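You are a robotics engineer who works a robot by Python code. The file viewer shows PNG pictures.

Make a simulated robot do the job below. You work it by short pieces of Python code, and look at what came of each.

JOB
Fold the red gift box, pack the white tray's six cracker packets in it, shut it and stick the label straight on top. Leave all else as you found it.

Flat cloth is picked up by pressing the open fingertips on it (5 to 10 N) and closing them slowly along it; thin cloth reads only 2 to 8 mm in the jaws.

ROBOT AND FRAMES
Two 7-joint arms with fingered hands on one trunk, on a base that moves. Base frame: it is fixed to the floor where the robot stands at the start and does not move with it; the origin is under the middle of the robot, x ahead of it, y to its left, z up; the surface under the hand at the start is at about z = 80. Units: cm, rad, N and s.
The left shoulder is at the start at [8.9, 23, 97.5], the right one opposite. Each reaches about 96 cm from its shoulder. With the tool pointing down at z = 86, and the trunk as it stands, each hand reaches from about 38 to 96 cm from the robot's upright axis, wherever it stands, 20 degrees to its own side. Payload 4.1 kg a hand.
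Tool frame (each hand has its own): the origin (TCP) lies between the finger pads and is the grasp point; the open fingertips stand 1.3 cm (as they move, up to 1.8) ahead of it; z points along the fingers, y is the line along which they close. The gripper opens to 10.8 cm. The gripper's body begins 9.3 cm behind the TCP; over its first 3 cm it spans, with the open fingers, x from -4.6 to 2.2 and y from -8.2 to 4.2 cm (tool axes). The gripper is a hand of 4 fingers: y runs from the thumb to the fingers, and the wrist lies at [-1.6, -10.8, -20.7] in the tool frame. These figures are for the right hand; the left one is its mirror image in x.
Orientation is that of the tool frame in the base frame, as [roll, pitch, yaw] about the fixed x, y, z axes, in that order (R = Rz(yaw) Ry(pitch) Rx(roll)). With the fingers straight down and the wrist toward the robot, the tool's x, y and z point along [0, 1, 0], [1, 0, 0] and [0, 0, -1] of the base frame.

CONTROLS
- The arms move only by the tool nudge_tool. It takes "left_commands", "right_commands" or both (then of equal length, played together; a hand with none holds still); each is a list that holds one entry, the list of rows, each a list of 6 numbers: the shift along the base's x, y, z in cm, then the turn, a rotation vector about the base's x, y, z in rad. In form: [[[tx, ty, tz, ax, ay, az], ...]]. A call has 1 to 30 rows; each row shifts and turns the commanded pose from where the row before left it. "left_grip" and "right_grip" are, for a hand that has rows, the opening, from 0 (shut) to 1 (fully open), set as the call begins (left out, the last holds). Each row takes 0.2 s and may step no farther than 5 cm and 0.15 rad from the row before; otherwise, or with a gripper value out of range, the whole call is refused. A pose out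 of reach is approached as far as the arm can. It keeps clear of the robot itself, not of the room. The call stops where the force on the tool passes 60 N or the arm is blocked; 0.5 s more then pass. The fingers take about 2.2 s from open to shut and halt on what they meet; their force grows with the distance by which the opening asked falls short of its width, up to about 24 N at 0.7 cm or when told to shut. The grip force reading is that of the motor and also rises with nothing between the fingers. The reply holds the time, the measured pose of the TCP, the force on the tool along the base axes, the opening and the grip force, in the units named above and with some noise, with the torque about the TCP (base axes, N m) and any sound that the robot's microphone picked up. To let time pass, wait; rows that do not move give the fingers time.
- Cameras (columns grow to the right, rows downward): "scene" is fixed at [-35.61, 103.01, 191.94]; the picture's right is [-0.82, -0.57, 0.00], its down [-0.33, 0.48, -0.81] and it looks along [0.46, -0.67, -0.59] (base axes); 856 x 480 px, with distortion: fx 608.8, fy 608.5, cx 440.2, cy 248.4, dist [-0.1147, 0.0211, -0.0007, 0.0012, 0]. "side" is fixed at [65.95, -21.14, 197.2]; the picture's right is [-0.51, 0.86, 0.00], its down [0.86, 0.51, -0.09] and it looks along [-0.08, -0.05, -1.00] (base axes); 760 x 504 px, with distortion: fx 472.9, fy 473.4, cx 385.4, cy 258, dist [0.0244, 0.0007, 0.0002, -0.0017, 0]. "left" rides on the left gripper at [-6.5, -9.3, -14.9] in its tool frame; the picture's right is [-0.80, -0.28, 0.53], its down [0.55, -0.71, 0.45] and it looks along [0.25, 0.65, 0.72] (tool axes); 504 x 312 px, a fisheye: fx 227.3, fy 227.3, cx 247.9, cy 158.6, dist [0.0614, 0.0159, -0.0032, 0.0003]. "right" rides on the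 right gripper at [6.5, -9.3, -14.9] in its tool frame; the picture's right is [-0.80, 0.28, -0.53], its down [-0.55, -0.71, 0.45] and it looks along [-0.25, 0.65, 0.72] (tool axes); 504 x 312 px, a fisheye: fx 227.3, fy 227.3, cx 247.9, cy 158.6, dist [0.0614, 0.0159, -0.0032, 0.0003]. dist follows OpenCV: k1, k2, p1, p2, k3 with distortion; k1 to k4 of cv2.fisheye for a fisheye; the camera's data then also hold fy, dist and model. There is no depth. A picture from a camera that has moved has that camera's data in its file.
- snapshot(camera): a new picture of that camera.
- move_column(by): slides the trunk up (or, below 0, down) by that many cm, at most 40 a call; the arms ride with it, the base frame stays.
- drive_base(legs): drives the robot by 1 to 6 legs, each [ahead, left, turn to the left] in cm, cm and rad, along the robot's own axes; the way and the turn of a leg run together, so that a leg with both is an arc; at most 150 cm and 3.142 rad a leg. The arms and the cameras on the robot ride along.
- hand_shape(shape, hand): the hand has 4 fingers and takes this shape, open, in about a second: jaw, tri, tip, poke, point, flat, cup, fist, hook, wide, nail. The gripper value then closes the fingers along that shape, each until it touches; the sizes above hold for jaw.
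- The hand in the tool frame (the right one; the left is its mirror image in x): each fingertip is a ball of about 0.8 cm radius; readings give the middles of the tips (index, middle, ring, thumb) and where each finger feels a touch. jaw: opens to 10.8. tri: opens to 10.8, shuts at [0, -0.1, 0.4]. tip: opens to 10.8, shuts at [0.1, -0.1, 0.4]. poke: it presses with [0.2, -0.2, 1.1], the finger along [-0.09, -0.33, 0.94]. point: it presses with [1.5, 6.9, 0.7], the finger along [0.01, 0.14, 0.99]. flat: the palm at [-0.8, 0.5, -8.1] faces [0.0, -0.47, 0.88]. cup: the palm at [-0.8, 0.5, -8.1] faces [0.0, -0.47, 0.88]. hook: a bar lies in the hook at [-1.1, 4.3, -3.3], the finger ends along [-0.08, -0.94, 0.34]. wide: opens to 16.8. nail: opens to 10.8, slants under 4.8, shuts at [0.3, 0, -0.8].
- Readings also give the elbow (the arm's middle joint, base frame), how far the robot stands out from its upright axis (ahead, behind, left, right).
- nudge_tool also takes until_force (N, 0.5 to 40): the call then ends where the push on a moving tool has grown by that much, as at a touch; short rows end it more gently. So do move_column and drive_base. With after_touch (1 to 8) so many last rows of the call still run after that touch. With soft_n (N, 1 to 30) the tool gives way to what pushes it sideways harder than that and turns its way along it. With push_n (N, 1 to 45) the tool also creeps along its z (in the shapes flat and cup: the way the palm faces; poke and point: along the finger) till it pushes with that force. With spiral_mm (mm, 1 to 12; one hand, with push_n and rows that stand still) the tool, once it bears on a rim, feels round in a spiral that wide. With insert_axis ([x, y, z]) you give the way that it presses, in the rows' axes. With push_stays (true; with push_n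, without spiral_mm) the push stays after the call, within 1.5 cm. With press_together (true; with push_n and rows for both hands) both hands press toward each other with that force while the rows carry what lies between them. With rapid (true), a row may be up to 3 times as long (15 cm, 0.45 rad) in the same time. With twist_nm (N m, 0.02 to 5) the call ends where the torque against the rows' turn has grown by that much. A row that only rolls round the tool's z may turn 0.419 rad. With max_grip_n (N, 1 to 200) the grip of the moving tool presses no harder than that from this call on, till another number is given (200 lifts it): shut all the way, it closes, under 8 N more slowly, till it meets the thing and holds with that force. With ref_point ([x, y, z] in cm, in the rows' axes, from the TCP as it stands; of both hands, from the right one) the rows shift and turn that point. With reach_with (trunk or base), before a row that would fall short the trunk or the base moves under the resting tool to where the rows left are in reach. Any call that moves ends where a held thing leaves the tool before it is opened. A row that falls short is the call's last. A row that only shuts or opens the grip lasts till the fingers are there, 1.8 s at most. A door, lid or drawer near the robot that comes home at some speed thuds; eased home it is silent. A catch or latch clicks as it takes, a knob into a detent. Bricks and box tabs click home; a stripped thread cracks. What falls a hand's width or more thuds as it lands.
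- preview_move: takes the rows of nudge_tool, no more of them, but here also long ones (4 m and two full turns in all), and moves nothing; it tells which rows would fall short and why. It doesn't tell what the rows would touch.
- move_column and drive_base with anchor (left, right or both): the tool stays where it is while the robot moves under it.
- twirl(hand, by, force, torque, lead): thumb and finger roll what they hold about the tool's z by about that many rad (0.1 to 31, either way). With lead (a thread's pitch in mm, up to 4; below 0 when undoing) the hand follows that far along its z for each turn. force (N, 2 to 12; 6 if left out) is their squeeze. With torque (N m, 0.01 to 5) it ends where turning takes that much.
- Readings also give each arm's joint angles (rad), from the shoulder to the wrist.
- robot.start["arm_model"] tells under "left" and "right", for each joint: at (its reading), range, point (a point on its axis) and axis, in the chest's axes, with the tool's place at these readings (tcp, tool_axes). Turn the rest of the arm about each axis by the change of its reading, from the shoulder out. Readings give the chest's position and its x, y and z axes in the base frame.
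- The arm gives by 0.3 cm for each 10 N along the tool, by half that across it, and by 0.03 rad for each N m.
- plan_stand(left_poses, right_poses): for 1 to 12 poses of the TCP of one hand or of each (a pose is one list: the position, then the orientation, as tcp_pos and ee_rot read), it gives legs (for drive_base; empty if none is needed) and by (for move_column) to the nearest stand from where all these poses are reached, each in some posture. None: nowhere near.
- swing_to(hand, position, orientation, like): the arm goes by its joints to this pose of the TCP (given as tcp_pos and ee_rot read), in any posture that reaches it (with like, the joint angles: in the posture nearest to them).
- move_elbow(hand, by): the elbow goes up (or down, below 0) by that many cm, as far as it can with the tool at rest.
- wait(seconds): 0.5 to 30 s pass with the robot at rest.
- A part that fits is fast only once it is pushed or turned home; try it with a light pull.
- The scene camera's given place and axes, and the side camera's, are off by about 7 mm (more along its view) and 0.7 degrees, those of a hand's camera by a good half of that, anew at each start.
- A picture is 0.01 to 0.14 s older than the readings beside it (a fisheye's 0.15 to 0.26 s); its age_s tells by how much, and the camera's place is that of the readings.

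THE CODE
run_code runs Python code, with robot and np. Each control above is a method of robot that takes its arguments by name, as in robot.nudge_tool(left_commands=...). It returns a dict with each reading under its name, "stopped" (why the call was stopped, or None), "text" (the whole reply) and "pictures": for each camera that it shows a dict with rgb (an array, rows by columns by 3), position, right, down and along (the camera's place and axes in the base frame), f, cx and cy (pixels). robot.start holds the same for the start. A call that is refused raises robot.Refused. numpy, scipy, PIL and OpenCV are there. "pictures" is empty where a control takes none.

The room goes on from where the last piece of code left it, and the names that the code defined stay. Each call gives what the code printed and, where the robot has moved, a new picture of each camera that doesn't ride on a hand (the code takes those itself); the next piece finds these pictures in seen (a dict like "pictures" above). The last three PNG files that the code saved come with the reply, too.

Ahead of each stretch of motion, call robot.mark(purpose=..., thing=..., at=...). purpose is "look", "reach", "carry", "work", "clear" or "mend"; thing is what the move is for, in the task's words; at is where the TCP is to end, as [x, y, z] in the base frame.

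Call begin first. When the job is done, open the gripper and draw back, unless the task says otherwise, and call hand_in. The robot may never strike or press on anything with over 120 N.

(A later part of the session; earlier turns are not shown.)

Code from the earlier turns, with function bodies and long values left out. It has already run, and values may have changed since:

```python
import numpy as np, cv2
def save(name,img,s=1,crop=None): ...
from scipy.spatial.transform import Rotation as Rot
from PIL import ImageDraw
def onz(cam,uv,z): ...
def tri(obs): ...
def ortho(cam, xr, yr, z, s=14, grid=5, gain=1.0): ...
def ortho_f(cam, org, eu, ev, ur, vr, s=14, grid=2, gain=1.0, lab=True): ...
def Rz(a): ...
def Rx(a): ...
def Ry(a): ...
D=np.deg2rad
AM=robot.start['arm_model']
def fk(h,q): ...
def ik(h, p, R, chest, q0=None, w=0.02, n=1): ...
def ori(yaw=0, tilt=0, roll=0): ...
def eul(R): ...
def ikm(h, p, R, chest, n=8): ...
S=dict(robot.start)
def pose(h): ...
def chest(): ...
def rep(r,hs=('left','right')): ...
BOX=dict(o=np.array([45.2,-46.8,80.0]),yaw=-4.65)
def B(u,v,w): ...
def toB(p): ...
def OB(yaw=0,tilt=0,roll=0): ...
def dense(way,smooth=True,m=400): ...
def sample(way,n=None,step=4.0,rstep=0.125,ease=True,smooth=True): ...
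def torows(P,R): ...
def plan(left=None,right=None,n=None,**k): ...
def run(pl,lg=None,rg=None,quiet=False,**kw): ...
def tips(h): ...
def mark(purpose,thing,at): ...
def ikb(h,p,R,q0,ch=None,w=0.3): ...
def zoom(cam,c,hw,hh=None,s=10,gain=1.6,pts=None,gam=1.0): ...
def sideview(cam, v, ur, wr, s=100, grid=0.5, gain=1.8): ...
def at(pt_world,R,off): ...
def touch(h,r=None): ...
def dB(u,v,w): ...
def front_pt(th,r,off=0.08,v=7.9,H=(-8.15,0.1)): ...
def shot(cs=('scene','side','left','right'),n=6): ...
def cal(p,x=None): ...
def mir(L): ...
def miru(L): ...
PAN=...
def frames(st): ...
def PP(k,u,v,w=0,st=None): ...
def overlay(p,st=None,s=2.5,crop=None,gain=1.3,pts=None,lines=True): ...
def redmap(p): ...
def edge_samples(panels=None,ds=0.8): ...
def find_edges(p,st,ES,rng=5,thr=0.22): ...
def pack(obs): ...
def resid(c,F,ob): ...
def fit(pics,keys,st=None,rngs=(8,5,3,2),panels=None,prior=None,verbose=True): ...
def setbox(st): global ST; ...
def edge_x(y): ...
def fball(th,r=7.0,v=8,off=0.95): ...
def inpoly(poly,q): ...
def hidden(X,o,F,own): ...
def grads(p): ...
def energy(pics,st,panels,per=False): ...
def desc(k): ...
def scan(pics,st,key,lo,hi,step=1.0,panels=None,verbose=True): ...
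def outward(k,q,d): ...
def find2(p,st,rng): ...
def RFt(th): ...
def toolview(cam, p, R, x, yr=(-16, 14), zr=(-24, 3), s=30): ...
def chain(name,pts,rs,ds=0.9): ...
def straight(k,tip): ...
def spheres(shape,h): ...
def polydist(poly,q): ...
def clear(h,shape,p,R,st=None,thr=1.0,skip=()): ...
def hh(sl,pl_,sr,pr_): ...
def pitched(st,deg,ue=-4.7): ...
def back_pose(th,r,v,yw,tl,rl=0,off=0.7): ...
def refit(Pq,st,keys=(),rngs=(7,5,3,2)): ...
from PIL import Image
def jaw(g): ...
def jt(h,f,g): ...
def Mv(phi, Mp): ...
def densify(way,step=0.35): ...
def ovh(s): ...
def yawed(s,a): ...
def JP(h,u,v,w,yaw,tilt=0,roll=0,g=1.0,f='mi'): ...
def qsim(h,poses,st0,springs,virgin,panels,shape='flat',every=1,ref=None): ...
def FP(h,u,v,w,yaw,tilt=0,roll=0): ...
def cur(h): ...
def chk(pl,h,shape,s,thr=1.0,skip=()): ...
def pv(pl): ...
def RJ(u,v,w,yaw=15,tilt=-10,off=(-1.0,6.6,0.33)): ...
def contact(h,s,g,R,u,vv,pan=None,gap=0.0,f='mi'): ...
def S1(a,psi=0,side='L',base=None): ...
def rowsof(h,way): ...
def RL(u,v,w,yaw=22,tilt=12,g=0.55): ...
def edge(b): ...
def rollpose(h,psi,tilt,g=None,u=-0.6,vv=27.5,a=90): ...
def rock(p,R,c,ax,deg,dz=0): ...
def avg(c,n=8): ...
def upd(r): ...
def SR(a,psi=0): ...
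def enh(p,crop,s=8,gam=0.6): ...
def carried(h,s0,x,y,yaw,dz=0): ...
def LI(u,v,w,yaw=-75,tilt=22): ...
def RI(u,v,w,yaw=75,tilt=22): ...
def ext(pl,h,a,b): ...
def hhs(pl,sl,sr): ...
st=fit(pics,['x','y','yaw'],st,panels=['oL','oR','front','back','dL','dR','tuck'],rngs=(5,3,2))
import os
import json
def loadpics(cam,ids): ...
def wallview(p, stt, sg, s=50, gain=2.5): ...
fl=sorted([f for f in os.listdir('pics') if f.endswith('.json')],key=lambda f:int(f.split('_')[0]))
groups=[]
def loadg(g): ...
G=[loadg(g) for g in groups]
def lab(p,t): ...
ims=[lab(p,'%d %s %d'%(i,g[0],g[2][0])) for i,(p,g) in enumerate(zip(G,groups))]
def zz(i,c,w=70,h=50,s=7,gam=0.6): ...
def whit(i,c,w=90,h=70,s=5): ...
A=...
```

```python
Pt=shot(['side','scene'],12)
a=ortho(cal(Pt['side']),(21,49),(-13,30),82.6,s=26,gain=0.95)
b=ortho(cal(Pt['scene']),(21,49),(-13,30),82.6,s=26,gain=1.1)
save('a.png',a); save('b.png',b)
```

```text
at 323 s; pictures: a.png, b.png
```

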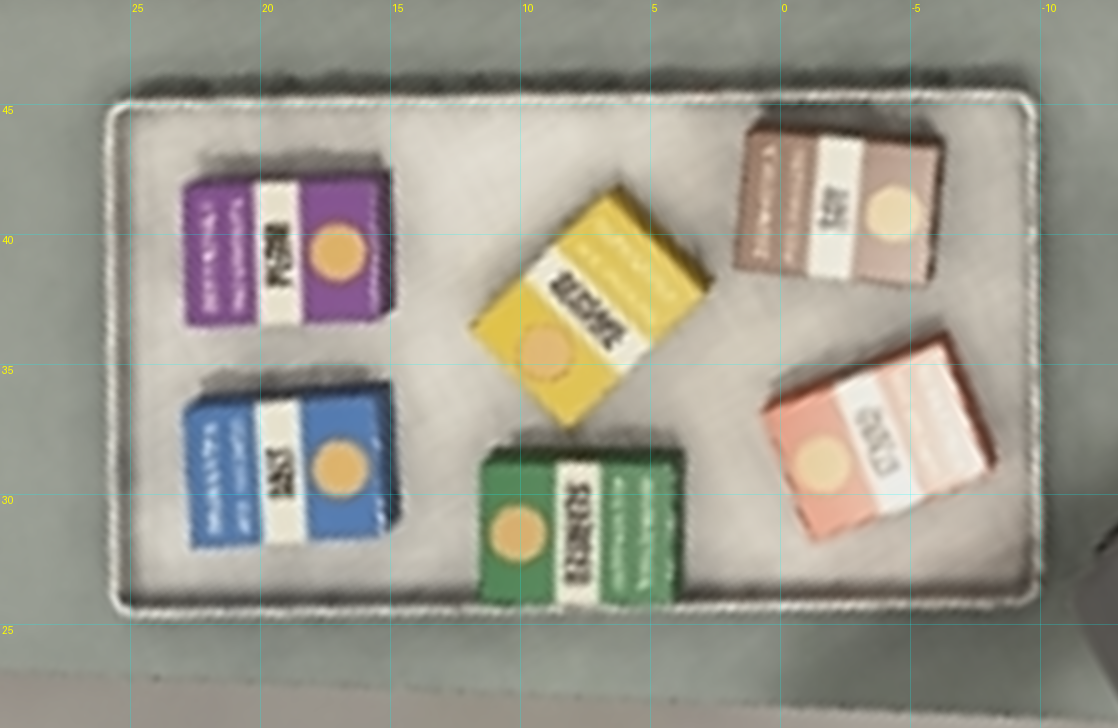

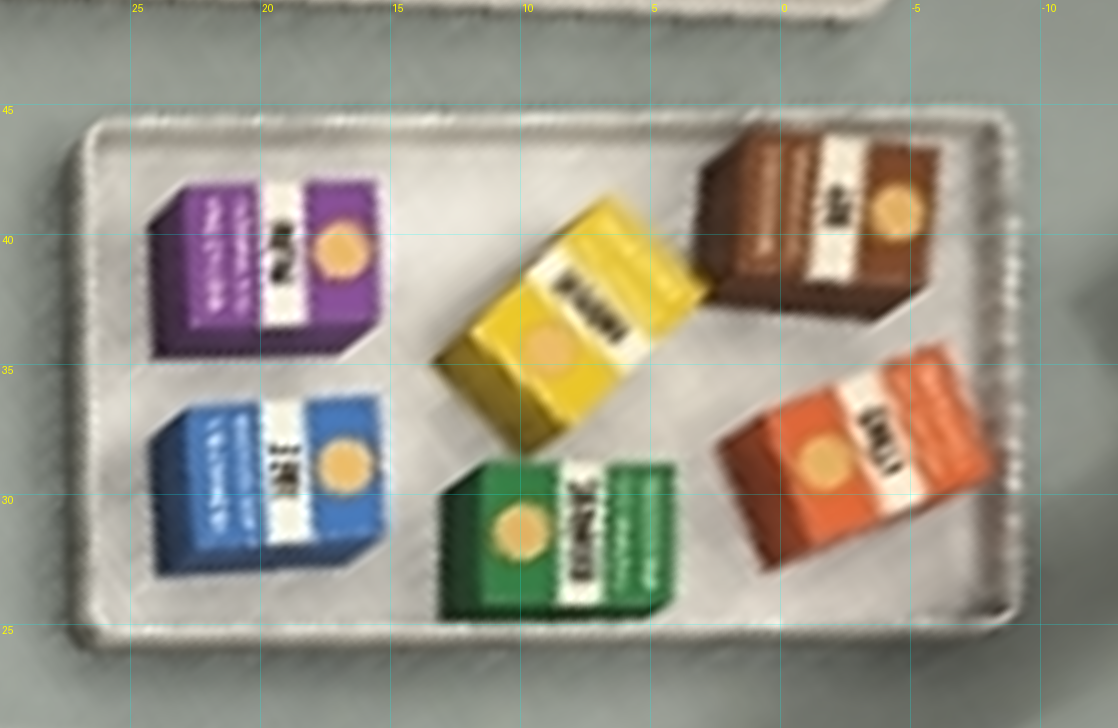

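```python
PK={'yellow':(37.08,7.35,44.0,5.5),'brown':(40.96,-2.2,84.9,7.5),'orange':(31.96,-3.77,21.8,5.5),'green':(28.48,7.77,89.1,7.5),'blue':(30.87,19.0,93.8,7.5),'purple':(39.25,19.1,91.2,7.5)}
OFF=np.array([0.8,0,0.35]); ZG=81.65
def pickpose(n,dz=0):
    x,y,yaw,w=PK[n]; return at([x,y,ZG+dz],ori(yaw),OFF)
SLOT={'yellow':(0,0),'brown':(-7.0,0),'orange':(0,1),'green':(-7.0,1),'blue':(7.0,0),'purple':(7.0,1)}
def placepose(n,dz=0,u=0.3):
    v,l=SLOT[n]; p=B(u,v,0); p[2]=ZG+0.1+2.4*l+dz; return at(p,OB(0),OFF)
q=np.array(S['left_joint angles'])
print(np.round(AM['left']['range'],2).tolist())
for n in SLOT:
    for nm,w in (('pick',pickpose(n)),('up',pickpose(n,9)),('over',placepose(n,9)),('place',placepose(n))):
        qq,e,m,el=ikb('left',w[0],w[1],q); q=qq
        print(n,nm,np.round(w[0],1),np.round(qq,2),round(e,2),round(m,2),np.round(el,0), clear('left',jaw(0.86 if PK[n][3]>6 else 0.69),w[0],w[1],st,1.2,skip=('table','floor')))
```

```text
[[-1.15, 2.97], [-0.4, 2.57], [-2.57, 2.57], [0.03, 2.51], [-2.86, 2.86], [-2.01, 2.01], [-3.0, 3.0]]
yellow pick [37.6  6.8 82. ] [ 0.76  1.09 -1.08  1.54  0.6  -1.19  1.61] 0.0 0.81 [[-25. -25. 121.]
 [-24. -18. 122.]
 [-18.  -8. 119.]
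 [ -3.  12. 110.]
 [  7.   9. 106.]
 [ 29.   0. 103.]
 [ 31.   3.  98.]] 
yellow up [37.6  6.8 91. ] [ 0.98  1.25 -1.24  1.68  0.77 -1.24  1.65] 0.0 0.77 [[-25. -25. 121.]
 [-23. -18. 122.]
 [-18.  -8. 121.]
 [ -2.  14. 118.]
 [  8.  10. 115.]
 [ 29.   0. 112.]
 [ 31.   3. 107.]] 
yellow over [ 34.  -42.   91.1] [ 1.31  0.61 -1.49  1.83  0.68 -1.31  1.62] 0.0 0.68 [[-25. -25. 121.]
 [-23. -18. 123.]
 [-13. -14. 121.]
 [ 13.  -7. 116.]
 [ 17. -17. 113.]
 [ 23. -40. 112.]
 [ 27. -40. 107.]] 
yellow place [ 34.  -42.   82.1] [ 1.06  0.5  -1.39  1.69  0.47 -1.3   1.51] 0.0 0.71 [[-25. -25. 121.]
 [-23. -18. 122.]
 [-13. -14. 118.]
 [ 10.  -8. 106.]
 [ 15. -18. 103.]
 [ 23. -40. 103.]
 [ 27. -40.  98.]] 
brown pick [41.8 -2.3 82. ] [ 1.18  0.79 -1.53  1.22  1.01 -1.53  2.3 ] 0.0 0.47 [[-25. -25. 121.]
 [-23. -18. 122.]
 [-14. -12. 120.]
 [ 10.   0. 114.]
 [ 19.  -3. 109.]
 [ 39. -13. 103.]
 [ 39. -10.  98.]] 
brown up [41.8 -2.3 91. ] [ 1.4   0.89 -1.7   1.38  1.2  -1.55  2.33] 0.0 0.46 [[-25. -25. 121.]
 [-23. -18. 123.]
 [-14. -12. 123.]
 [ 10.   1. 123.]
 [ 19.  -3. 119.]
 [ 39. -13. 112.]
 [ 39. -10. 107.]] 
brown over [ 33.6 -49.   91.1] [ 1.39  0.45 -1.53  1.72  0.72 -1.33  1.68] 0.0 0.68 [[-25. -25. 121.]
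 [-23. -18. 123.]
 [-12. -16. 121.]
 [ 15. -14. 117.]
 [ 18. -24. 114.]
 [ 23. -47. 112.]
 [ 26. -47. 107.]] 
brown place [ 33.6 -49.   82.1] [ 1.13  0.35 -1.45  1.57  0.5  -1.31  1.57] 0.0 0.69 [[-25. -25. 121.]
 [-23. -18. 122.]
 [-13. -16. 118.]
 [ 12. -15. 107.]
 [ 16. -25. 103.]
 [ 23. -47. 103.]
 [ 26. -47.  98.]] 
orange pick [32.3 -4.5 82. ] [ 0.67  1.12 -1.07  1.87  0.47 -1.17  1.5 ] 0.0 0.64 [[-25. -25. 121.]
 [-24. -18. 122.]
 [-19.  -8. 118.]
 [ -5.  13. 109.]
 [  3.   7. 105.]
 [ 22.  -7. 103.]
 [ 25.  -6.  98.]] 
orange up [32.3 -4.5 91. ] [ 0.89  1.28 -1.19  2.01  0.66 -1.21  1.55] 0.0 0.5 [[-25. -25. 121.]
 [-24. -18. 122.]
 [-18.  -8. 121.]
 [ -4.  15. 117.]
 [  4.   9. 114.]
 [ 22.  -7. 112.]
 [ 25.  -6. 107.]] 
orange over [ 34.  -42.   93.5] [ 1.37  0.63 -1.51  1.86  0.74 -1.31  1.64] 0.0 0.65 [[-25. -25. 121.]
 [-23. -18. 123.]
 [-12. -14. 122.]
 [ 14.  -7. 119.]
 [ 17. -17. 116.]
 [ 23. -40. 114.]
 [ 27. -40. 110.]] 
orange place [ 34.  -42.   84.5] [ 1.13  0.53 -1.42  1.73  0.53 -1.31  1.55] 0.0 0.7 [[-25. -25. 121.]
 [-23. -18. 122.]
 [-13. -14. 119.]
 [ 11.  -8. 109.]
 [ 15. -18. 106.]
 [ 23. -40. 105.]
 [ 27. -40. 101.]] 
green pick [29.3  7.8 82. ] [ 1.    1.16 -1.45  1.69  0.93 -1.57  2.46] 0.0 0.44 [[-25. -25. 121.]
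 [-23. -18. 122.]
 [-17.  -8. 121.]
 [ -0.  12. 116.]
 [  8.   8. 111.]
 [ 27.  -3. 103.]
 [ 28.   0.  98.]] 
green up [29.3  7.8 91. ] [ 1.26  1.28 -1.62  1.82  1.1  -1.59  2.46] 0.0 0.42 [[-25. -25. 121.]
 [-23. -18. 123.]
 [-17.  -8. 124.]
 [ -0.  13. 124.]
 [  9.   8. 119.]
 [ 27.  -3. 112.]
 [ 28.   0. 107.]] 
green over [ 33.6 -49.   93.5] [ 1.45  0.47 -1.55  1.75  0.78 -1.32  1.7 ] 0.0 0.68 [[-25. -25. 121.]
 [-23. -18. 123.]
 [-12. -16. 122.]
 [ 15. -14. 120.]
 [ 18. -24. 116.]
 [ 23. -47. 114.]
 [ 26. -47. 110.]] 
green place [ 33.6 -49.   84.5] [ 1.2   0.38 -1.48  1.62  0.56 -1.32  1.61] 0.0 0.68 [[-25. -25. 121.]
 [-23. -18. 123.]
 [-12. -16. 119.]
 [ 13. -14. 110.]
 [ 16. -24. 106.]
 [ 23. -47. 105.]
 [ 26. -47. 101.]] 
blue pick [31.7 19.1 82. ] [ 0.93  1.16 -1.33  1.36  0.93 -1.45  2.21] 0.0 0.56 [[-25. -25. 121.]
 [-23. -18. 122.]
 [-17.  -8. 120.]
 [ -1.  12. 115.]
 [  9.  12. 110.]
 [ 31.   8. 103.]
 [ 31.  11.  98.]] 
blue up [31.7 19.1 91. ] [ 1.16  1.29 -1.51  1.5   1.08 -1.49  2.22] 0.0 0.51 [[-25. -25. 121.]
 [-23. -18. 122.]
 [-17.  -8. 123.]
 [ -1.  14. 122.]
 [  9.  12. 118.]
 [ 31.   8. 112.]
 [ 31.  11. 107.]] 
blue over [ 34.4 -35.   91.1] [ 1.22  0.76 -1.43  1.91  0.66 -1.28  1.53] 0.0 0.6 [[-25. -25. 121.]
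 [-23. -18. 123.]
 [-13. -12. 121.]
 [ 11.  -1. 115.]
 [ 15. -11. 112.]
 [ 24. -33. 112.]
 [ 27. -33. 107.]] 
blue place [ 34.4 -35.   82.1] [ 0.98  0.64 -1.33  1.77  0.45 -1.25  1.43] 0.0 0.75 [[-25. -25. 121.]
 [-23. -18. 122.]
 [-14. -13. 117.]
 [  8.  -3. 106.]
 [ 13. -12. 103.]
 [ 24. -33. 103.]
 [ 27. -33.  98.]] 
purple pick [40.  19.1 82. ] [ 0.99  0.87 -1.2   0.84  0.85 -1.38  1.91] 0.0 0.62 [[-25. -25. 121.]
 [-23. -18. 122.]
 [-15. -10. 119.]
 [  6.   5. 111.]
 [ 16.   6. 107.]
 [ 39.   8. 103.]
 [ 39.  12.  98.]] 
purple up [40.  19.1 91. ] [ 1.19  1.05 -1.46  1.06  1.07 -1.44  1.98] 0.0 0.57 [[-25. -25. 121.]
 [-23. -18. 122.]
 [-15. -10. 122.]
 [  5.   8. 119.]
 [ 16.   8. 116.]
 [ 39.   8. 112.]
 [ 39.  12. 107.]] 
purple over [ 34.4 -35.   93.5] [ 1.29  0.78 -1.45  1.94  0.71 -1.28  1.55] 0.0 0.58 [[-25. -25. 121.]
 [-23. -18. 123.]
 [-13. -12. 122.]
 [ 11.  -1. 118.]
 [ 15. -11. 115.]
 [ 24. -33. 114.]
 [ 27. -33. 110.]] 
purple place [ 34.4 -35.   84.5] [ 1.05  0.68 -1.36  1.81  0.51 -1.27  1.46] 0.0 0.7 [[-25. -25. 121.]
 [-23. -18. 122.]
 [-14. -12. 118.]
 [  9.  -2. 108.]
 [ 14. -12. 105.]
 [ 24. -33. 105.]
 [ 27. -33. 101.]]
at 323 s; pictures: none, as the robot has not moved
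```

```python
def cat(*pls):
    out={}
    for h in pls[0]:
        P=[pls[0][h][0]]+[p[h][0][1:] for p in pls[1:]]; M=[pls[0][h][1].as_matrix()]+[p[h][1].as_matrix()[1:] for p in pls[1:]]
        out[h]=(np.vstack(P),Rot.from_matrix(np.concatenate(M)))
    return out
def seg(h,way,**k): return {h:sample(way,**k)}
def padto(pl,h,n,front=0):
    m=len(pl[h][0])-1; return ext(pl,h,front,n-m-front)
def maxstep(pl):
    return {h:(round(float(np.linalg.norm(np.diff(P,axis=0),axis=1).max()),2),round(float((R[1:]*R[:-1].inv()).magnitude().max()),3),len(P)-1) for h,(P,R) in pl.items()}
pL,RL_=cur('left'); pR,RR=cur('right')
wL=[(pL,RL_),(pL+[0,0,5],RL_),(pL+[-0.5,2,10],ori(-85)),(np.array([31.5,-14,94.5]),ori(-35)),(np.array([36.0,2.0,92.5]),ori(25)),pickpose('yellow',6.5),pickpose('yellow',4.0)]
a=ext(seg('left',wL,step=4.2,rstep=0.135),'left',3,0); n=len(a['left'][0])-1
wR=[(pR,RR),(pR+[-0.5,-0.5,3.5],RR),(B(0.5,-1,15),OB(68,16)),(B(-3,-15,19),OB(40,6)),(B(-4,-27,20),OB(10,0))]
b=padto(seg('right',wR,step=3.6),'right',n,3)
pl={**a,**b}; print(maxstep(pl))
chk(pl,'left',jaw(0.69),st,0.7,skip=('table','floor')); print('--'); chk(pl,'right',jaw(1),st,0.7,skip=('table','floor'))
print(hhs(pl,jaw(0.69),jaw(1)))
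pv(pl)
```

```text
{'left': (4.08, 0.132, 25), 'right': (3.36, 0.117, 25)}
--
  0 ixT-sL -0.8, miT-sL -0.8, miT-iL -0.8, ixT-eBL -0.7, ixT-oL -0.7, miT-eBL -0.5, ixT-iL -0.3, miT-oL -0.2, riT-sL -0.2, riT-iL -0.2, riT-eBL 0.2, riT-oL 0.5
  1 ixT-sL -0.8, miT-sL -0.8, miT-iL -0.8, ixT-eBL -0.7, ixT-oL -0.7, miT-eBL -0.5, ixT-iL -0.3, miT-oL -0.2, riT-sL -0.2, riT-iL -0.2, riT-eBL 0.2, riT-oL 0.5
  2 ixT-sL -0.8, miT-sL -0.8, miT-iL -0.8, ixT-eBL -0.7, ixT-oL -0.7, miT-eBL -0.5, ixT-iL -0.3, miT-oL -0.2, riT-sL -0.2, riT-iL -0.2, riT-eBL 0.2, riT-oL 0.5
  3 ixT-sL -0.8, miT-sL -0.8, miT-iL -0.8, ixT-eBL -0.7, ixT-oL -0.7, miT-eBL -0.5, ixT-iL -0.3, miT-oL -0.2, riT-sL -0.2, riT-iL -0.2, riT-eBL 0.2, riT-oL 0.5
  4 ixT-eBL 0.2, ixT-sL 0.3, miT-sL 0.3, miT-iL 0.3, miT-eBL 0.4, ixT-oL 0.4, ixT-iL 0.4, miT-oL 0.6
[2.3, 2.3, 2.3, 2.3, 2.1, 1.7, 1.9, 2.9, 6.3, 11.2, 16.5, 22.1, 27.8, 33.6, 39.4, 42.9, 44.5, 46.0, 47.3, 48.4, 49.7, 51.2, 53.5, 55.9, 56.6, 56.8]
25 rows: every row is in reach
left fingertips at the last pose, as now bent (base frame): [[38.6, 6.4, 85.6], [37.2, 7.8, 85.6], [35.9, 9.0, 86.0], [36.5, 5.7, 85.7]]
right fingertips at the last pose, as now bent (base frame): [[34.0, -66.3, 99.8], [34.4, -68.2, 99.6], [34.5, -70.0, 99.9], [22.0, -69.3, 99.9]]
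at 323 s; pictures: scene, side
```

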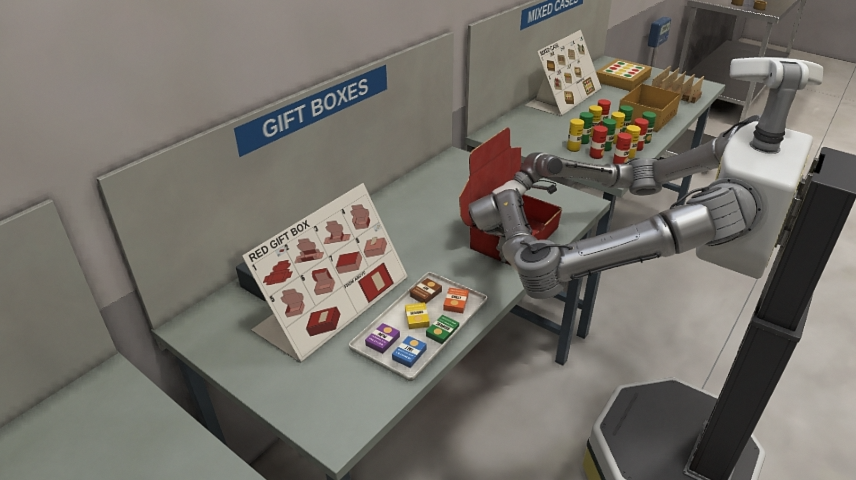

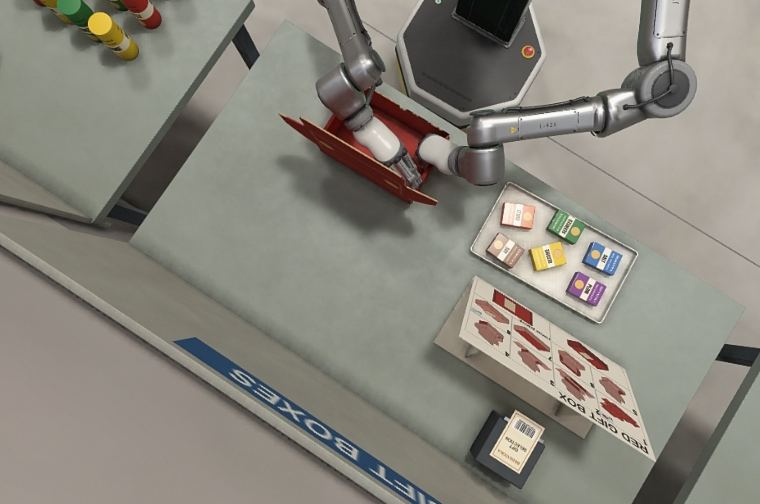

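```python
mark('reach','yellow cracker packet',pickpose('yellow')[0])
r=run(pl,lg=0.69,rg=1.0)
P=shot(['side','scene','left','right'],4)
def pkcorn(n,z=82.6):
    x,y,yaw,w=PK[n]; l=13.0-w; Rm=Rz(D(yaw)); return np.array([np.array([x,y,z])+Rm@[a*w/2,b*l/2,0] for a,b in ((1,1),(1,-1),(-1,-1),(-1,1))])
save('c.png',np.vstack([overlay(P['left'],st,2,pts=np.vstack([pkcorn(n) for n in PK]),gain=1.0),overlay(P['right'],st,2)]))
print(S['left_fingertips'])
```

```text
t 329.9 stopped: None
  left [37.6, 6.58, 86.01] [3.139, -0.005, 2.337] F [0.4, 0.1, 0.6] op 7.68 0.0 q [0.719, 1.091, -0.923, 1.597, 0.595, -1.299, 1.522]
  right [28.03, -67.81, 100.22] [-3.137, -0.008, 1.687] F [-0.1, -0.3, 0.3] op 10.38 0.0 q [0.592, 0.805, -0.384, 2.222, 0.71, -1.703, 0.777]
  | left joints allow a turn about the tool's z of: [2.094, -1.745] | right joints allow a turn about the tool's z of: [1.745, -4.014]
[[-0.87, 4.47, 0.36], [1.05, 4.4, 0.33], [2.75, 4.47, -0.02], [0.49, -4.46, 0.32]]
at 330 s; pictures: scene, side, c.png
```

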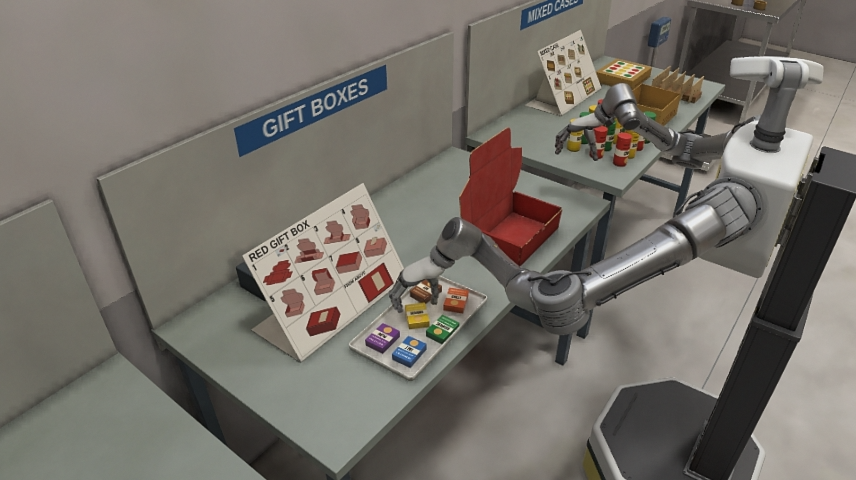

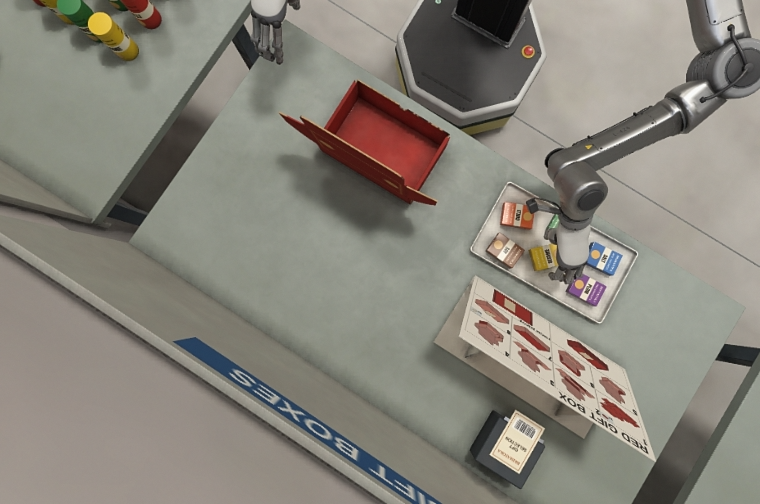

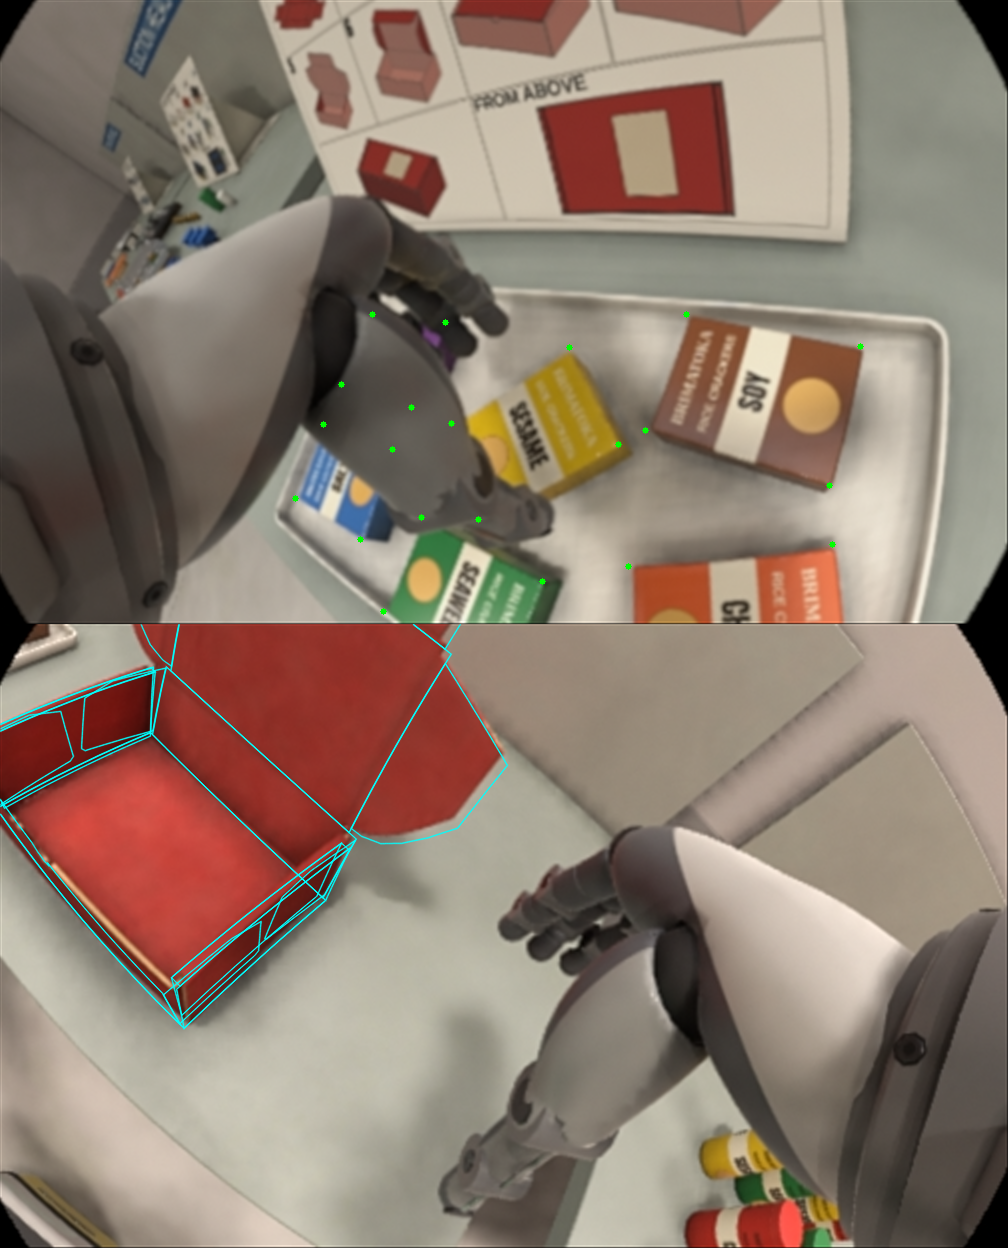

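```python
Pcard=shot(['left'],12)['left']; Pfree=shot(['side','scene','right'],8)
pics=list(Pfree.values())
st=fit(pics,['x','y','yaw','front','back','lid','dL','dR','tuck'],st,panels=['oL','oR','front','back','dL','dR','tuck','lid'],rngs=(5,3,2)); setbox(st)
save('a.png',overlay(Pfree['side'],st,5,(260,40,480,220),1.3))
def pkclear(w,g,rest):
    nm,Pn_,rs=spheres(jaw(g),'left'); X=w[0]+Pn_@w[1].T; out={}
    for n in rest:
        x,y,yaw,wd=PK[n]; q=(X-[x,y,81.4])@Rz(D(yaw)); d=np.linalg.norm(np.maximum(np.abs(q)-[wd/2,(13-wd)/2,1.2],0),axis=1)-rs; out[n]=(nm[d.argmin()],round(float(d.min()),2))
    # tray rim
    dx=np.minimum(np.abs(X[:,0]-25.5),np.abs(X[:,0]-44.7)); dy=np.minimum(np.abs(X[:,1]+9.1),np.abs(X[:,1]-25.9))
    d=np.hypot(np.maximum(np.minimum(dx,dy)-0.25,0),np.maximum(X[:,2]-81.3,0))-rs; out['rim']=(nm[d.argmin()],round(float(d.min()),2))
    return out
order=list(SLOT)
GO={5.5:0.69,7.5:0.84}
for i,n in enumerate(order): print(n,{k:v for k,v in pkclear(pickpose(n),GO[PK[n][3]],order[i:]).items() if v[1]<1.5})
```

```text
[155, 146, 67] {'x': np.float64(33.65), 'y': np.float64(-40.82), 'yaw': np.float64(-1.28), 'front': np.float64(87.5), 'back': np.float64(79.5), 'lid': np.float64(6.44), 'dL': np.float64(12.37), 'dR': np.float64(2.83), 'tuck': np.float64(4.51)} res 0.29
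yellow {'yellow': ('thT', 0.89)}
brown {'brown': ('thT', 0.67), 'rim': ('ixT', 0.58)}
orange {'orange': ('thT', 0.89), 'rim': ('thT', 1.37)}
green {'green': ('thT', 0.67), 'blue': ('mi2', 0.72), 'rim': ('riT', 0.29)}
blue {'blue': ('thT', 0.67), 'rim': ('ixT', 0.51)}
purple {'purple': ('thT', 0.67), 'rim': ('ixT', 0.48)}
at 330 s; pictures: a.png
```

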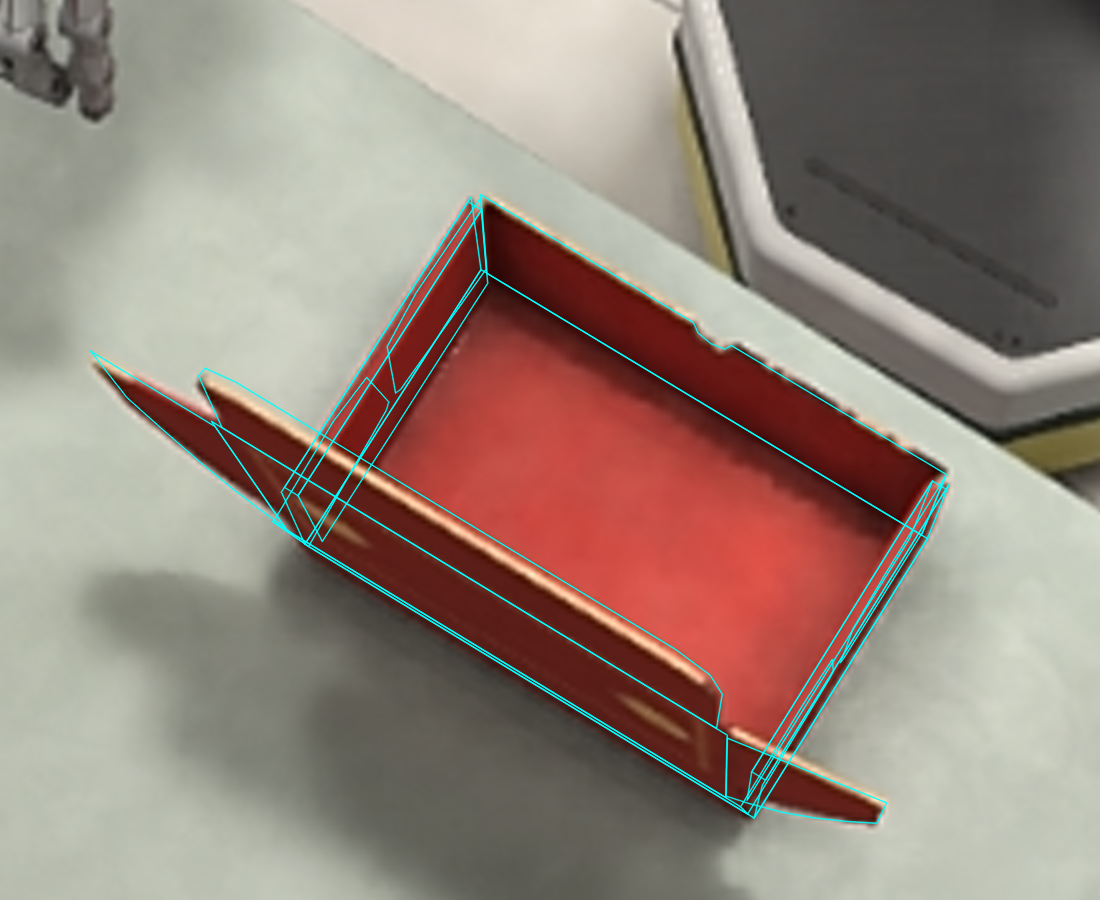

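```python
w=pickpose('yellow')
mark('reach','yellow cracker packet',w[0])
r=run(plan(left=[w],n=4),quiet=True); print(r['stopped'],S['left_ft_force'],S.get('left_touch'))
r=run(rowsof('left',[w]),lg=0.0,max_grip_n=8); print(S['left_fingertips'])
```

```text
None [0.2, 0.6, -0.4] None
t 333.1 stopped: None
  left [37.73, 6.72, 81.99] [3.14, -0.003, 2.336] F [-0.5, -0.6, 0.0] op 4.86 7.8 q [0.681, 1.04, -0.939, 1.531, 0.538, -1.239, 1.534]
  | left_mean force: [0.21, 0.07, -0.1] | left_touch: [[-0.88, 2.41, 0.43], [0.96, 2.28, 0.44], [2.8, 2.26, -0.01], [0.41, -3.17, 0.29]] | right_mean force: [0.02, 0.07, 0.1] | left joints allow a turn about the tool's z of: [1.047, -1.571]
[[-0.76, 2.92, 0.35], [0.98, 2.85, 0.39], [2.82, 2.89, 0.01], [0.32, -3.8, 0.24]]
at 333 s; pictures: scene, side
```

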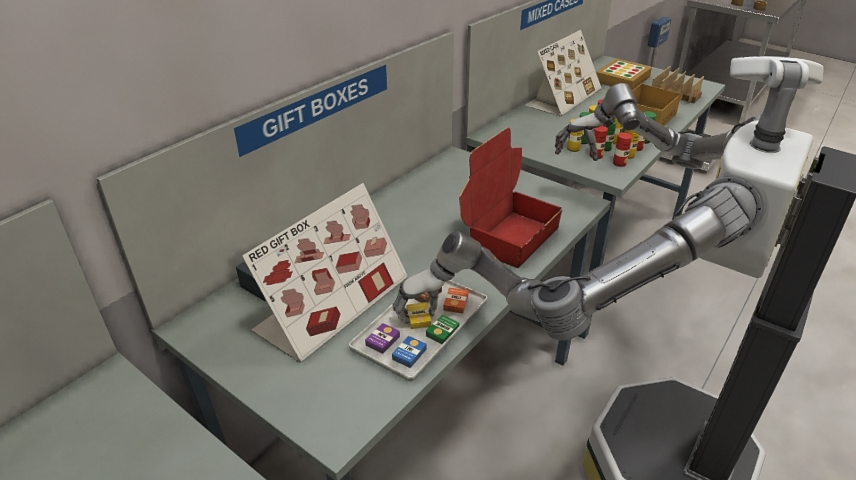

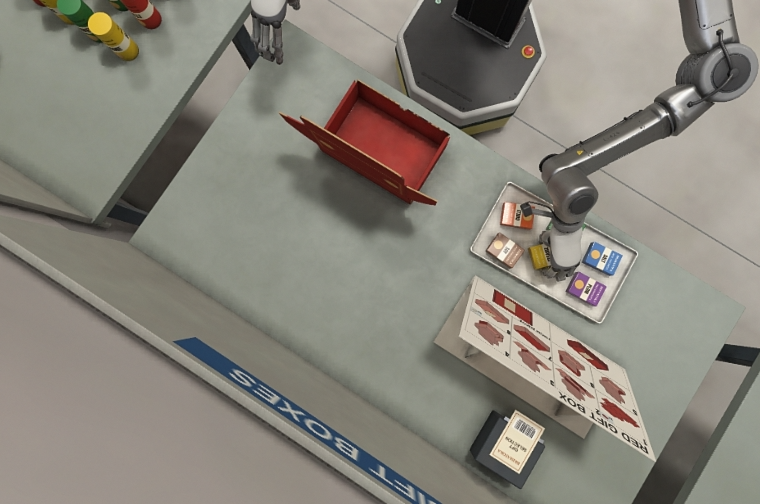

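```python
def held_off():
    t=S['left_touch']; ys=[x[1] for x in t[:3] if isinstance(x,(list,tuple))]
    return np.array([0.8,(np.mean(ys)+t[3][1])/2,0.35])
def plc(n,dz,off,u=0.3):
    v,l=SLOT[n]; p=B(u,v,0); p[2]=ZG+2.35*l+dz; return at(p,OB(0),off)
def carry_way(n,off):
    p0,R0_=cur('left'); yaw=PK[n][2]; e=plc(n,0,off); v,l=SLOT[n]; yb=BOX['yaw']
    top=92.6
    mid1=np.array([p0[0]-2.0,p0[1]-5,top-0.5]); mid2=B(-1.8,19.5,0); mid2[2]=top+0.3; mid3=B(-0.3,v+3.0,0); mid3[2]=top-0.8 if v>3 else top-1.8
    f=abs(mid1[1]-p0[1])/abs(mid3[1]-p0[1]); f2=abs(mid2[1]-p0[1])/abs(mid3[1]-p0[1])
    return [(p0,R0_),(p0+[0,0,3.5],R0_),(mid1,ori(yaw+(yb-yaw)*0.18)),(mid2,ori(yaw+(yb-yaw)*0.85)),(mid3,OB(0)),(np.r_[e[0][:2],max(87.6,e[0][2]+3.2)],OB(0)),plc(n,0.9,off)]
def pkchk(pl,off,w):
    l=13-w; C=np.array([[a*l/2,b*w/2,c] for a in (1,-1) for b in (1,-1) for c in (1.45,)])+off
    F=frames(st); worst=(9,None)
    for i,(p,R) in enumerate(zip(pl['left'][0],pl['left'][1].as_matrix())):
        X=p+C@R.T; q=np.array([toB(x) for x in X])
        X=np.vstack([X]+[(X[a]+X[b])/2 for a,b in ((0,1),(0,2),(1,3),(2,3))])
        for k,(Rk,t) in F.items():
            if k=='floor': continue
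            qq=(X-t)@Rk; d=np.hypot(polydist(PAN[k][3],qq[:,:2]),qq[:,2]).min()
            if d<worst[0]: worst=(round(float(d),1),k,i)
    return worst
def do_carry(n,go=True):
    off=held_off(); way=carry_way(n,off); pl=seg('left',way,step=4.3,rstep=0.135)
    print(n,'off',off.round(2),maxstep(pl),pkchk(pl,off,PK[n][3])); chk(pl,'left',jaw(0.52 if PK[n][3]<6 else 0.7),st,1.0,skip=('table','floor'))
    if not go: return pl
    e=plc(n,0,off); mark('carry',n+' cracker packet into the red gift box',e[0])
    r=run(pl,quiet=True); print(r['stopped'],S['left_tcp_pos'],S['left_ft_force'],S['left_opening'],r.get('heard'))
    if r['stopped']: return
    r=run(rowsof('left',[plc(n,dz,off) for dz in (0.5,0.25,0.05,-0.1,-0.25,-0.4)]),until_force=2.5,quiet=True); print(r['stopped'],S['left_tcp_pos'],S['left_ft_force'],S['left_opening'],r.get('heard'))
pl=do_carry('yellow',False)
for p in pl['left'][0]: print(toB(p).round(1),end=' ')
```

```text
yellow off [ 0.8  -0.43  0.35] {'left': (4.12, 0.11, 17)} (2.6, 'sL', 12)
[ 2.9 47.7  2. ] [ 2.9 47.7  3.4] [ 2.9 47.5  6.5] [ 2.  45.6 10. ] [ 1.  42.4 12.1] [ 0.1 38.3 12.4] [-0.6 34.3 12.6] [-1.2 30.2 12.8] [-1.6 26.1 12.9] [-1.8 22.  12.9] [-1.7 17.9 12.9] [-1.5 13.8 12.6] [-1.1  9.7 12.2] [-0.7  5.7 11.5] [-0.   1.8 10.3] [ 0.7 -0.8  7.4] [ 0.7 -0.8  4.3] [ 0.7 -0.8  2.9]
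at 333 s; pictures: none, as the robot has not moved
```

```python
do_carry('yellow')
P=shot(['side','left'],3)
save('c.png',overlay(P['left'],st,2,gain=1.1))
```

```text
yellow off [ 0.8  -0.43  0.35] {'left': (4.12, 0.11, 17)} (2.6, 'sL', 12)
None [34.23, -41.8, 82.91] [0.2, -0.2, 0.4] 4.84 None
stopped in row 6 (left hand): the force on the tool changed by as much as was asked; the commanded pose now lies on the row's line, as far along as the tool got [34.24, -41.73, 81.88] [0.0, -0.9, 0.3] 4.87 None
at 340 s; pictures: scene, side, c.png
```

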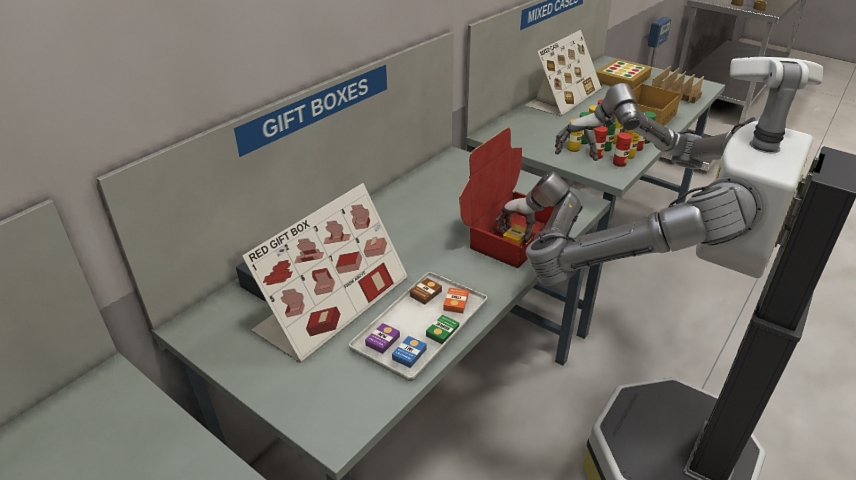

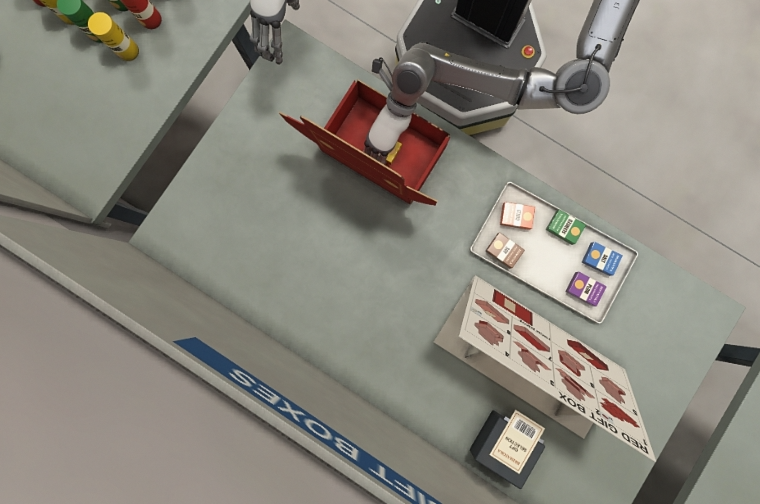

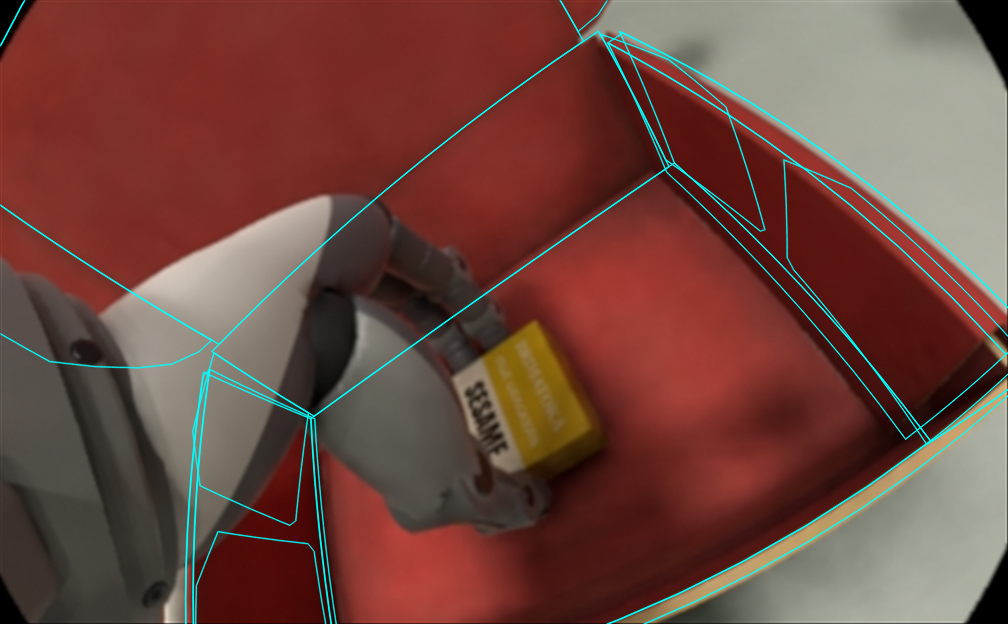

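```python
Pw=shot(['left'],16)['left']
save('a.png',enh(Pw,(290,10,504,240),5,0.55))
st3=fit([Pw],['x','y','yaw'],st,panels=['oL','oR','front','back','sR'],rngs=(5,3,2))
save('b.png',wallview(Pw,st,-1))
```

```text
[42] {'x': np.float64(32.8), 'y': np.float64(-40.62), 'yaw': np.float64(-0.66)} res 0.07
at 340 s; pictures: a.png, b.png
```

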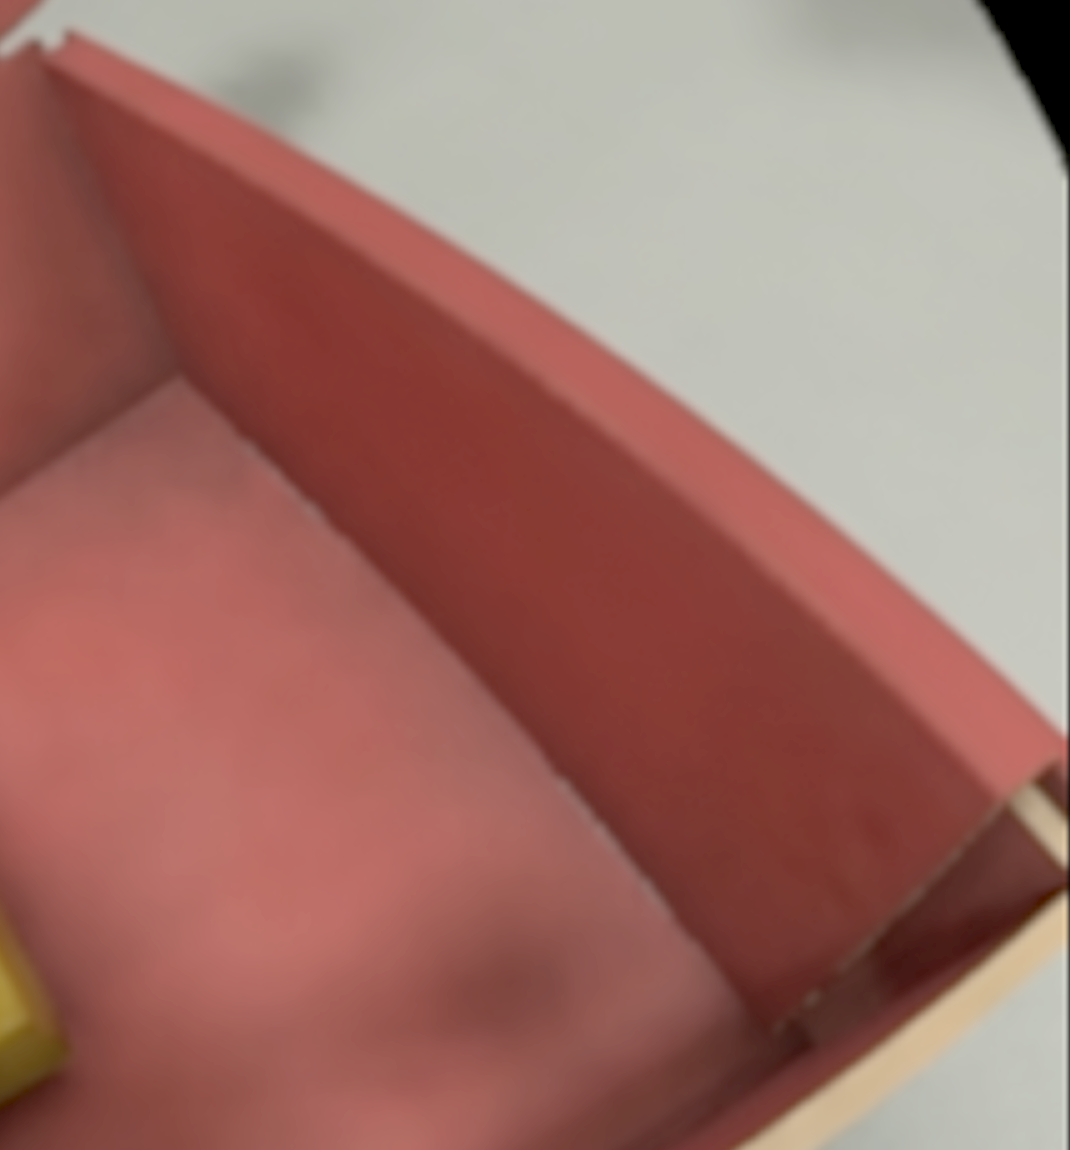

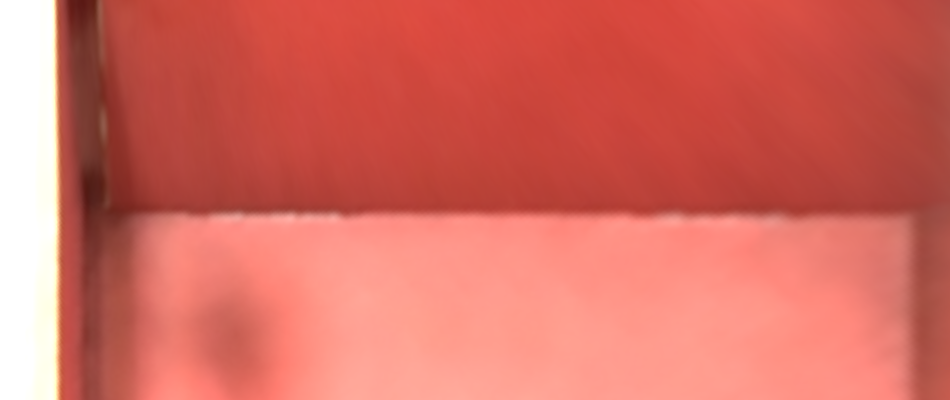

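```python
st['y']+=0.15; setbox(st)
def fetch_way(n):
    p0,R0_=cur('left'); yaw=PK[n][2]; e=pickpose(n); yb=BOX['yaw']; q=toB(p0)
    m1=B(q[0]-0.6,q[1]+3.0,0); m1[2]=90.6 if q[1]>3 else 89.6
    m2=B(-1.5,19.5,0); m2[2]=91.6
    m3=np.array([e[0][0]-1.0,e[0][1]-4.5,89.5])
    return [(p0,R0_),(np.r_[p0[:2],max(86.5,p0[2]+3)],R0_),(m1,OB(0)),(m2,ori(yb+(yaw-yb)*0.2)),(m3,ori(yb+(yaw-yb)*0.93)),pickpose(n,3.6),pickpose(n)]
def do_fetch(n,go=True,g=0.84):
    pl=ext(seg('left',fetch_way(n),step=4.3,rstep=0.135),'left',2,0); e=pickpose(n)
    print(n,maxstep(pl),{k:v for k,v in pkclear(e,g,order[order.index(n):]).items() if v[1]<1.0}); chk(pl,'left',jaw(g),st,0.8,skip=('table','floor'))
    if not go: return pl
    mark('reach',n+' cracker packet',e[0])
    r=run(pl,lg=g,quiet=True); print(r['stopped'],S['left_tcp_pos'],S['left_ft_force'],S.get('left_touch'),r.get('heard'))
    if r['stopped'] or S.get('left_touch'): return False
    r=run(rowsof('left',[e]),lg=0.0,max_grip_n=8,quiet=True); print(r['stopped'],S['left_opening'],S['left_finger_force'],S.get('left_touch'))
    return True
pl=do_fetch('brown',False)
for p in pl['left'][0]: print(p.round(1),end=' ')
_=do_fetch('orange',False)
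```

```text
brown {'left': (4.17, 0.131, 21)} {'brown': ('thT', 0.67), 'rim': ('ixT', 0.58)}
[ 34.2 -41.7  81.9] [ 34.2 -41.7  81.9] [ 34.2 -41.7  81.9] [ 34.2 -41.7  83.3] [ 34.2 -41.7  86.5] [ 33.8 -39.1  89.5] [ 33.4 -35.1  90.4] [ 33.  -30.9  91. ] [ 32.8 -26.8  91.3] [ 32.6 -22.6  91.6] [ 32.7 -19.6  91.6] [ 33.2 -17.6  91.5] [ 34.1 -15.9  91.4] [ 35.2 -14.5  91.3] [ 36.4 -13.2  91. ] [ 37.7 -11.8  90.7] [ 39.  -10.3  90.4] [40.1 -8.4 89.9] [41.  -5.8 89.1] [41.7 -2.6 86.5] [41.8 -2.3 83.5] [41.8 -2.3 82. ] orange {'left': (4.04, 0.094, 16)} {'rim': ('thT', 0.62)}
at 340 s; pictures: none, as the robot has not moved
```

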